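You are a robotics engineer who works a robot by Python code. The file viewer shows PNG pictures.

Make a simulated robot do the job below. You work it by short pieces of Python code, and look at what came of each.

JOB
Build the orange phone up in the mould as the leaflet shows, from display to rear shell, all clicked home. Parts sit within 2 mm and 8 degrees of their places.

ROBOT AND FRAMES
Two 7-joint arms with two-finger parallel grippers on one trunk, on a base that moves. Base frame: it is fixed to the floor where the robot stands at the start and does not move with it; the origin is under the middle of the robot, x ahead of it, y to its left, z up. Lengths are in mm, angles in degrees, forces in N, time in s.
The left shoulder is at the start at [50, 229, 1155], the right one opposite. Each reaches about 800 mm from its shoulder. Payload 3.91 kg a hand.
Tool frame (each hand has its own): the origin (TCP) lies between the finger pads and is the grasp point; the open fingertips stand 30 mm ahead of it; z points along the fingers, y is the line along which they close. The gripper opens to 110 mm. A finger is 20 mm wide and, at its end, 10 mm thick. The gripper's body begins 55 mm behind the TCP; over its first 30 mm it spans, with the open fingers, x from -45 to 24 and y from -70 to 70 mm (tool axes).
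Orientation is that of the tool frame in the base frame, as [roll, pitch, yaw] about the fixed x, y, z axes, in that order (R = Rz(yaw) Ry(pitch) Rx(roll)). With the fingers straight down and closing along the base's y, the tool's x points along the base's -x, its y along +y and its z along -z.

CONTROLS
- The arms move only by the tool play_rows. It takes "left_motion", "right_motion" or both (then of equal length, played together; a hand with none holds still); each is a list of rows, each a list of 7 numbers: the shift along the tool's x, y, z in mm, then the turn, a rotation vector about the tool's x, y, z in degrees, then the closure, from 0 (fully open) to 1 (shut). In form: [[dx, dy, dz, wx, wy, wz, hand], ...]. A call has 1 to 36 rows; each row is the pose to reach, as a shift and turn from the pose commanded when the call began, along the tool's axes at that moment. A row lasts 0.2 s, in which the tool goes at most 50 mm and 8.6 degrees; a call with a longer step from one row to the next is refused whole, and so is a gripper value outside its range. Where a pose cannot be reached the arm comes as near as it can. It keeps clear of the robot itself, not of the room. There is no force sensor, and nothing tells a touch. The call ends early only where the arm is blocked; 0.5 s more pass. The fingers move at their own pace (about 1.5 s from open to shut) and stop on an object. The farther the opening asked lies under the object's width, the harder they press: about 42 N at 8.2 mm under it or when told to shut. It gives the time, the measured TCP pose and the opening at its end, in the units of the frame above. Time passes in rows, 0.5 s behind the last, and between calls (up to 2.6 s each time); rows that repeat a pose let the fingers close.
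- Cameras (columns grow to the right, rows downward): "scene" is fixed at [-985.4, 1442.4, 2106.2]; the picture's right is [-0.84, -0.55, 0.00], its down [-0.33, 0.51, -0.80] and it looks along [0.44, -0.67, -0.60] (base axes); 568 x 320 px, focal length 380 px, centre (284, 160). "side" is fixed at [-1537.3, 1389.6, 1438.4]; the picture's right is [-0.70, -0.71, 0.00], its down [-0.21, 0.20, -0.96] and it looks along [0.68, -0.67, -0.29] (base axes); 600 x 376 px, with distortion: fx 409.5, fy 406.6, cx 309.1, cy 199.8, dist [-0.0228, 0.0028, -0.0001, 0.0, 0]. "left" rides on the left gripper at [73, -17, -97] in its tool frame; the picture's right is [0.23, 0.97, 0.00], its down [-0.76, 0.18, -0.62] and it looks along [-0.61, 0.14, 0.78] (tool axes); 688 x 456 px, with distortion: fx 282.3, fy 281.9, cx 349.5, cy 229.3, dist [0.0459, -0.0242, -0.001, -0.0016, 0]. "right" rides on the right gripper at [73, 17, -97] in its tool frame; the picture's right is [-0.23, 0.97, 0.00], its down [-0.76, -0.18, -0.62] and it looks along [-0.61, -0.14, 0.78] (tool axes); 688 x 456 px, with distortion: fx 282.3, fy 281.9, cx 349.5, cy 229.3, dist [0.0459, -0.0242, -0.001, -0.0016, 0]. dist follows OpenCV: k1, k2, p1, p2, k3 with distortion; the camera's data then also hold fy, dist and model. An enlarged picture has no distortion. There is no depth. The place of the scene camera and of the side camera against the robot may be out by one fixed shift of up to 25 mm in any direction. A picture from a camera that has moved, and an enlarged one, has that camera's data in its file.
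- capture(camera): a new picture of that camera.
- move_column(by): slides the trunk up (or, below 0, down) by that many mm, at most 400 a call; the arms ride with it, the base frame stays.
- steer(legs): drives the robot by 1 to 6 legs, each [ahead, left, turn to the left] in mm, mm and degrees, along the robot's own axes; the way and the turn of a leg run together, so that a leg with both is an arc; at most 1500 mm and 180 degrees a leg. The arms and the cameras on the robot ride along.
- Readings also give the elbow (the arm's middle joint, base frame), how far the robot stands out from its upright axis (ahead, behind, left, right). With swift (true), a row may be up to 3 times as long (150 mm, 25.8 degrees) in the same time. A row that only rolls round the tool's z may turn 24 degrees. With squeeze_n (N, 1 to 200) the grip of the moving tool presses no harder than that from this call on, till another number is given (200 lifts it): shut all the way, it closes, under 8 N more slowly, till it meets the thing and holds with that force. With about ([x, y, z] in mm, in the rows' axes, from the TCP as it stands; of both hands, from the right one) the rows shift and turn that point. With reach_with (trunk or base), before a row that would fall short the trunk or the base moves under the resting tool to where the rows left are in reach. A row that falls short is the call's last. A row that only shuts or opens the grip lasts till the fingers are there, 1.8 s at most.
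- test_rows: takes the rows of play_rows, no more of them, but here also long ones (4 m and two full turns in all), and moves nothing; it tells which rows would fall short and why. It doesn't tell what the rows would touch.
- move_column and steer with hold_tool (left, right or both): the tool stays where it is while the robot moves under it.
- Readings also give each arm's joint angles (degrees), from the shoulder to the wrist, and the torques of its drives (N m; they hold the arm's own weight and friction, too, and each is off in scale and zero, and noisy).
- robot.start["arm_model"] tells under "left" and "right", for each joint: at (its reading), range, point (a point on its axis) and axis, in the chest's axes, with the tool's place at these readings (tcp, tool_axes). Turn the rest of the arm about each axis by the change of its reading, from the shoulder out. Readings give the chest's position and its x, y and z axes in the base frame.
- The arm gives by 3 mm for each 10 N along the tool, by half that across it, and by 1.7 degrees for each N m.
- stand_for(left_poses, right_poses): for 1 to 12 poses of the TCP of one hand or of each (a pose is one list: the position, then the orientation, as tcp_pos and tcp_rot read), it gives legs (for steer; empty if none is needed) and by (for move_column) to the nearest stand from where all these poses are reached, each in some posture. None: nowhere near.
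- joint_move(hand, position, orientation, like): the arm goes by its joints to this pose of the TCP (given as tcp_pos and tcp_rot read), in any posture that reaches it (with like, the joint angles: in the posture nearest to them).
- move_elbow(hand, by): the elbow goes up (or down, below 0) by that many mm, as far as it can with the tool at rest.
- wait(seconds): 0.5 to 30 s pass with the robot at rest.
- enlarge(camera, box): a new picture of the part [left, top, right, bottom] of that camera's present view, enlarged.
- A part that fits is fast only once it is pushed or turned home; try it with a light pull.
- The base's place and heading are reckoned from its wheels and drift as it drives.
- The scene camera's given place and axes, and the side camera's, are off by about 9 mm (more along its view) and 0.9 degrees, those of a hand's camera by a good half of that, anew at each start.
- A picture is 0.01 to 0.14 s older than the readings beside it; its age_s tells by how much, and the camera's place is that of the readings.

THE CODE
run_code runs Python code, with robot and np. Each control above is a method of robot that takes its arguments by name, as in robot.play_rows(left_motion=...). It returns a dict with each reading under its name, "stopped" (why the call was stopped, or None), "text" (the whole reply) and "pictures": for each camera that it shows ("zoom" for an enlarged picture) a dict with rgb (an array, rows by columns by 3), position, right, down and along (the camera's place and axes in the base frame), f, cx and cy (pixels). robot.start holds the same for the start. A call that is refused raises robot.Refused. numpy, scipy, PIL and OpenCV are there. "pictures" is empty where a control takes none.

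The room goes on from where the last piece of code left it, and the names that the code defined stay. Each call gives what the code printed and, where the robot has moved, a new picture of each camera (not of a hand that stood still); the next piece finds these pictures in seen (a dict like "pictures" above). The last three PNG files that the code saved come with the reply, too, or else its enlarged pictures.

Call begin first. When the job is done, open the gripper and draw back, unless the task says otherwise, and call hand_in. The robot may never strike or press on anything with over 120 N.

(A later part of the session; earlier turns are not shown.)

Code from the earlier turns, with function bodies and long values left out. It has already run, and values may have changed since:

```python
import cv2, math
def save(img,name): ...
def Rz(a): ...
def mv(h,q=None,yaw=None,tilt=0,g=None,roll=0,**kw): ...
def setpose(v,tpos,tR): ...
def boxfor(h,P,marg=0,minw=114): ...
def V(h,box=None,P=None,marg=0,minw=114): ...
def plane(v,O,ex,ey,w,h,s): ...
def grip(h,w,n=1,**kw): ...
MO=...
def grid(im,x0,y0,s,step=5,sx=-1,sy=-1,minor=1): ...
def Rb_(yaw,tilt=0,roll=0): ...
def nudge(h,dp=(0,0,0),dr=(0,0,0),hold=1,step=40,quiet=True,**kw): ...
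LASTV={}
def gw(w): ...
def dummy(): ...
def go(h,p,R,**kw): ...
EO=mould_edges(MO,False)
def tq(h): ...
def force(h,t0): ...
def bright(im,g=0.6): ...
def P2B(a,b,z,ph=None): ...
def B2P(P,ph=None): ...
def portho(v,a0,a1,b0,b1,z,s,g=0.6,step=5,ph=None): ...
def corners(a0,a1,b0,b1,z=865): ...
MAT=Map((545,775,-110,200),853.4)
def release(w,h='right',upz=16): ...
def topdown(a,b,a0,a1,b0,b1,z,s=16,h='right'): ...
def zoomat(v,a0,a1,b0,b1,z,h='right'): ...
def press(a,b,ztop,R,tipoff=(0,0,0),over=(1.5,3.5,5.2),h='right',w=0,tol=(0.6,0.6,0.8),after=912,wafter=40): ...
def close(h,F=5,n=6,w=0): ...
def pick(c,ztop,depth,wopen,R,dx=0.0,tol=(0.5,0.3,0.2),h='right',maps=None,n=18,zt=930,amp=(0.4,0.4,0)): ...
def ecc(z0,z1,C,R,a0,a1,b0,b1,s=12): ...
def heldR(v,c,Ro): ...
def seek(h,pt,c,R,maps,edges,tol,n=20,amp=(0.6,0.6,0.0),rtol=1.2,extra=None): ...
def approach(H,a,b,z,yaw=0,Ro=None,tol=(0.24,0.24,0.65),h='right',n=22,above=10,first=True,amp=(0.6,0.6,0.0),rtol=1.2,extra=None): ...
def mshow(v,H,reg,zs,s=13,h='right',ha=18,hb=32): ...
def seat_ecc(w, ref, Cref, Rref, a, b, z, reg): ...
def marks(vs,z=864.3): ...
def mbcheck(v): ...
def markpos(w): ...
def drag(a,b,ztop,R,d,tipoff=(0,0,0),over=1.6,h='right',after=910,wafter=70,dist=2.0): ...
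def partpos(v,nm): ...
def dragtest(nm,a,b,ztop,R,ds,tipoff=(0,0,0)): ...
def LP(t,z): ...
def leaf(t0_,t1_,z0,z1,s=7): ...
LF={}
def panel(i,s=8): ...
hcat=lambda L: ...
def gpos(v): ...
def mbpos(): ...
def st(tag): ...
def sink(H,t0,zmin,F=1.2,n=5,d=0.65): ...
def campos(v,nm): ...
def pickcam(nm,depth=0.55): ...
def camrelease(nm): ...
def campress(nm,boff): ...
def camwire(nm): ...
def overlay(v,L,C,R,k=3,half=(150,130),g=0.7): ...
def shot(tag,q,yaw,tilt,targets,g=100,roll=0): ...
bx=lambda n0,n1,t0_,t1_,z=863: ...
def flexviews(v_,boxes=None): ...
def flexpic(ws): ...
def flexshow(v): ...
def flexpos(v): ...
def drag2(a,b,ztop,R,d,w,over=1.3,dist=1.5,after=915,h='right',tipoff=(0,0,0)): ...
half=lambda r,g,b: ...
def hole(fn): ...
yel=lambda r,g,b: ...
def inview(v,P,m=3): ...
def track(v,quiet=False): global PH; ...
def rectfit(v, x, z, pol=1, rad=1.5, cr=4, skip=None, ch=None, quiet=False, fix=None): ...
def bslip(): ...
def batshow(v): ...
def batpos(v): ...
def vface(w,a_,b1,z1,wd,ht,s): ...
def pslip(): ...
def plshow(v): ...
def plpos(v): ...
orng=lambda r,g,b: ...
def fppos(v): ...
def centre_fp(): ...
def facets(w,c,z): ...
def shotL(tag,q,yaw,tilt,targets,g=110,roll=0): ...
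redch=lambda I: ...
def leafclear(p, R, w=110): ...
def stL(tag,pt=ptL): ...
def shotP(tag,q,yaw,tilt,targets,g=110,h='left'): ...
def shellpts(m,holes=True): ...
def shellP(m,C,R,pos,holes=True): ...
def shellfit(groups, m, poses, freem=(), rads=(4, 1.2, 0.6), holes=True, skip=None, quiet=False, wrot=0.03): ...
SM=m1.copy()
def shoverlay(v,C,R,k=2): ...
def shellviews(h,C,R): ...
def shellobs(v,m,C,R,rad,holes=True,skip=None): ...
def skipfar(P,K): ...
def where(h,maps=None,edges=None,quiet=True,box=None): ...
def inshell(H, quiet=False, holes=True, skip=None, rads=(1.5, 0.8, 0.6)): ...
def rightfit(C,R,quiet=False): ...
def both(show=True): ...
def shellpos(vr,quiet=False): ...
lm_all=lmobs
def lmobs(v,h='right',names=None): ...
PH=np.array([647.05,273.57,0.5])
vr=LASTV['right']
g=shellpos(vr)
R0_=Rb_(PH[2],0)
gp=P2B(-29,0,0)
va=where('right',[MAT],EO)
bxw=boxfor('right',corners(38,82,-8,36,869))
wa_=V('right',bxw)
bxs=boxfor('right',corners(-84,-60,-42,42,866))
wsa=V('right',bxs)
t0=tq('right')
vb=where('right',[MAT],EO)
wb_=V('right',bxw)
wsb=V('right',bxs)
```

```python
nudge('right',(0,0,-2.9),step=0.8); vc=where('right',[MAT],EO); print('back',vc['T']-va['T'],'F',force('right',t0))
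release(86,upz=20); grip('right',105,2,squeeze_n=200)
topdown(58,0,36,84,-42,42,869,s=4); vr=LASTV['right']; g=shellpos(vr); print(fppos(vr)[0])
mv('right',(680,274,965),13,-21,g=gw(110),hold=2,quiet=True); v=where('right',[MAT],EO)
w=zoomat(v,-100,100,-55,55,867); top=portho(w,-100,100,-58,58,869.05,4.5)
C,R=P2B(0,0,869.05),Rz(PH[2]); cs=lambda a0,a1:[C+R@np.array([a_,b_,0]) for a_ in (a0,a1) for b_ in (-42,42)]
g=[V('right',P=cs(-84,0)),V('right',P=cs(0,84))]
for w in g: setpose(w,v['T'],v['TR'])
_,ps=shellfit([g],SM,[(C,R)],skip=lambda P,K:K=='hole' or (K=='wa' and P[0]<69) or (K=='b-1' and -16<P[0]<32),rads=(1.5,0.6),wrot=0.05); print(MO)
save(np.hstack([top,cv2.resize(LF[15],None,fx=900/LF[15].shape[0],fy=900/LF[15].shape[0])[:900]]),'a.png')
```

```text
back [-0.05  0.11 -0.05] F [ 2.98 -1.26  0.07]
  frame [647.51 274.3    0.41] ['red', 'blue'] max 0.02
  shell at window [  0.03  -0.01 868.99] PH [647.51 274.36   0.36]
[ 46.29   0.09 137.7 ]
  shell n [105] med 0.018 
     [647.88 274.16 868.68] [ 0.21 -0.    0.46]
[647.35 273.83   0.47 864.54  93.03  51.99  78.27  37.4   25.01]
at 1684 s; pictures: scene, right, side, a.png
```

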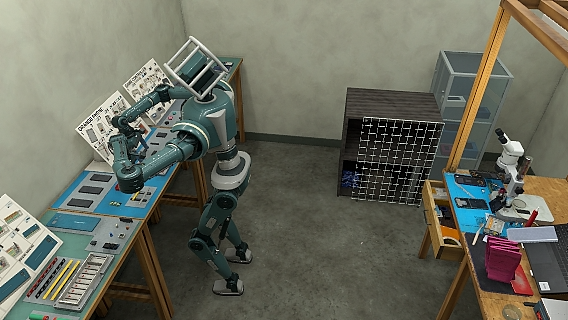

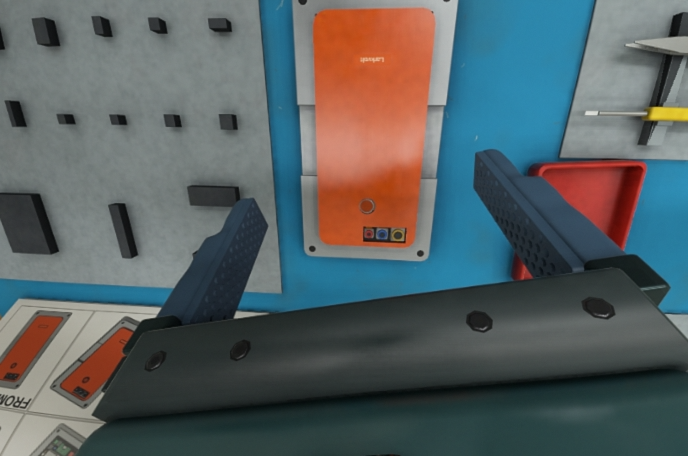

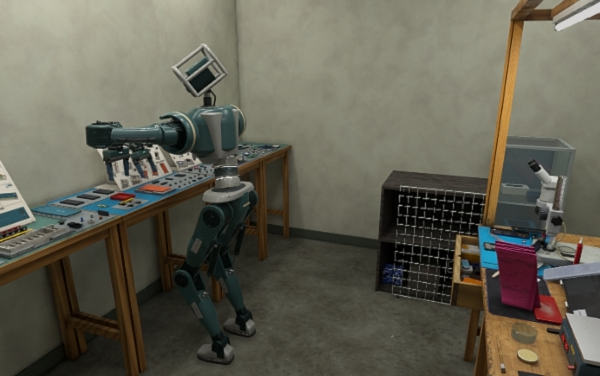

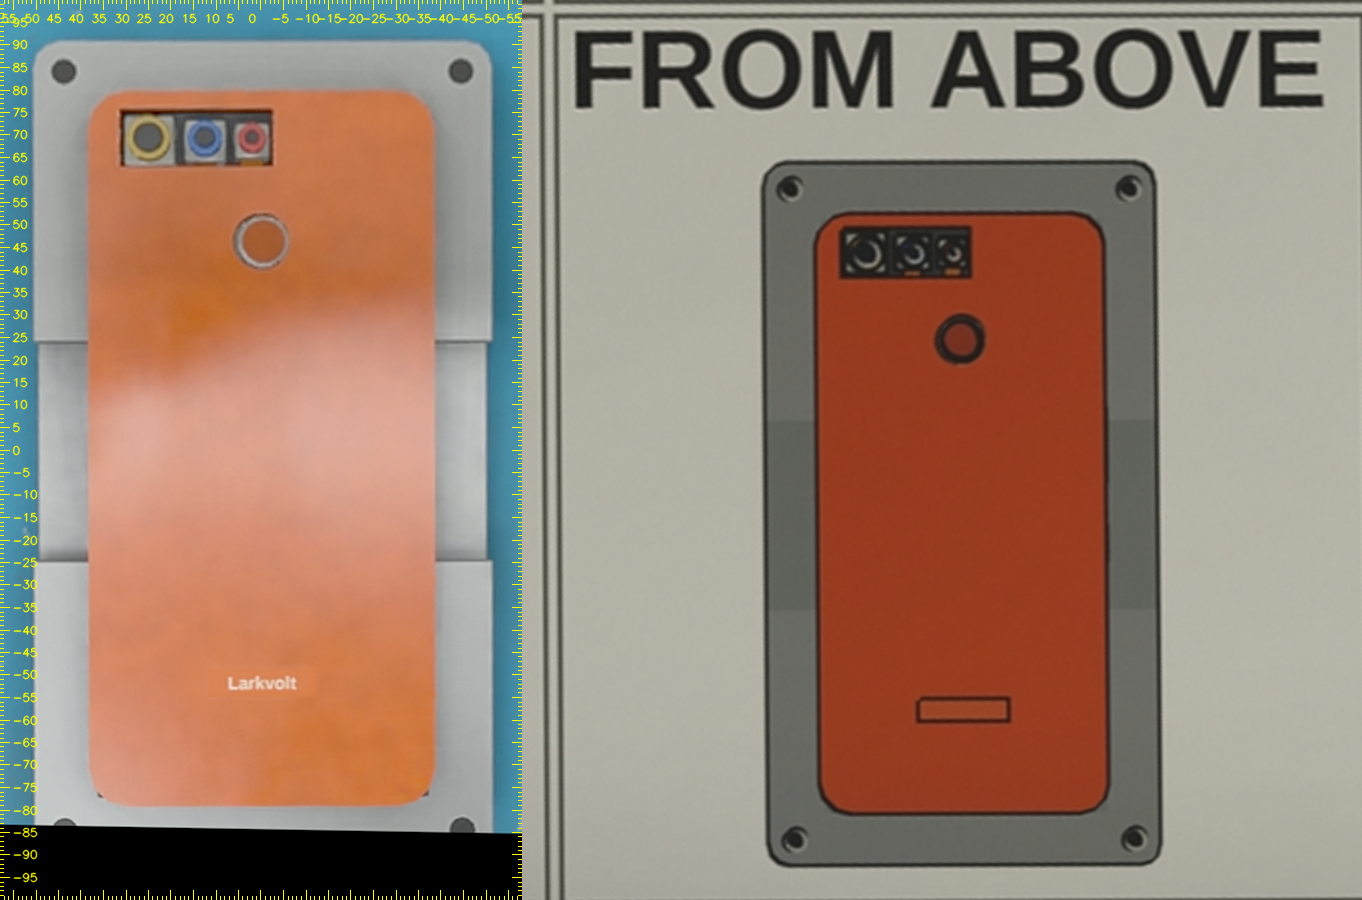

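```python
mv('right',(665,200,935),50,18,g=gw(110),hold=2,quiet=True); v=where('right',[MAT],EO)
w1=zoomat(v,-30,45,-42,-30,866); w2=zoomat(v,-84,84,-45,-20,866); Rp_=Rz(PH[2])
i1=grid(bright(plane(w1,P2B(-30,-38.55,873),Rp_[:,0],(0,0,-1),75,16,16),0.7),-30,873,16,sx=1)
i2=grid(bright(plane(w2,P2B(-85,-38.55,880),Rp_[:,0],(0,0,-1),170,30,1200/170),0.7),-85,880,1200/170,step=10,sx=1,minor=5)
save(np.vstack([i1[:,:1199],i2[:,:1199]]),'a.png')
mv('right',(600,100,1010),10,0,quiet=True); mv('right',(560,0,1040),0,0,g=0.0,hold=1,quiet=True); r=mv('left',(560,540,1040),0,0,g=0.0,hold=3,quiet=True)
print(r['left_grip_width'],r['right_grip_width'])
```

```text
110.1 110.1
at 1690 s; pictures: scene, right, left, side, a.png
```

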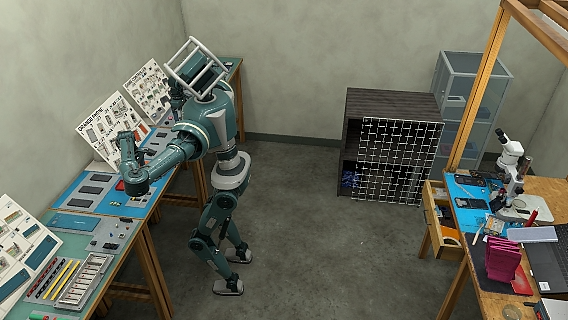

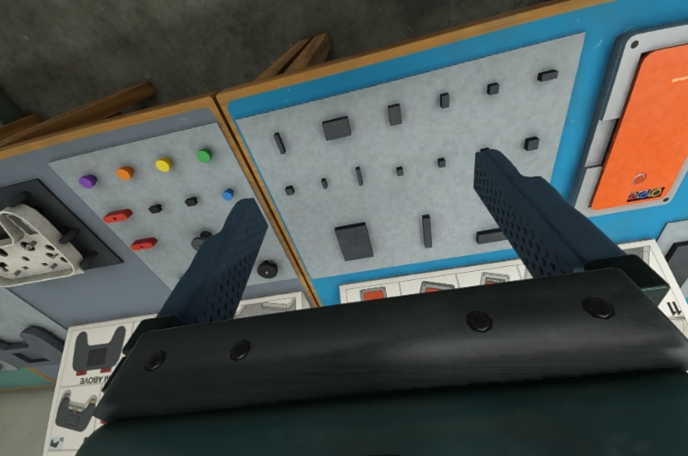

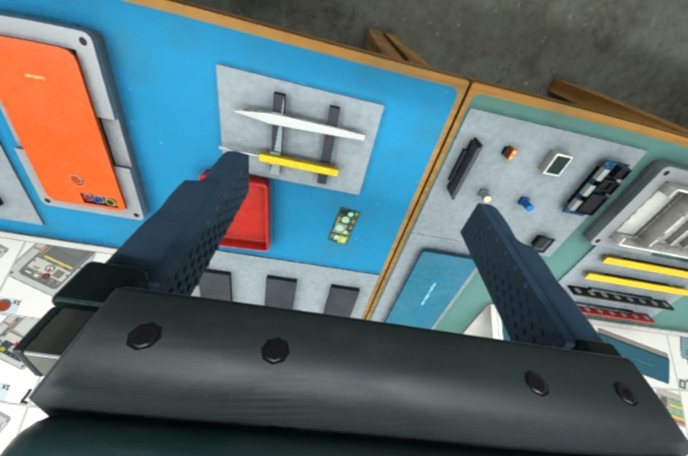

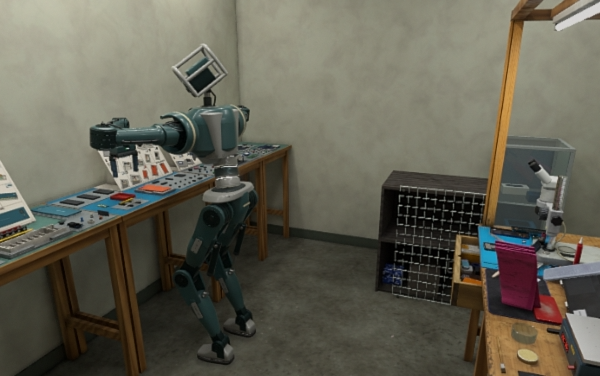

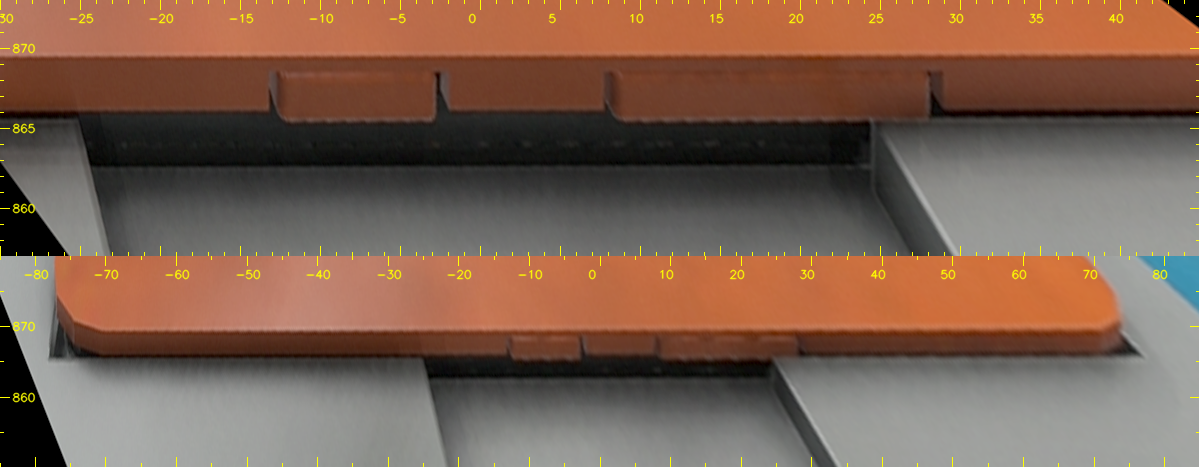

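Request:
hand_in()

```text
Handed in.
```

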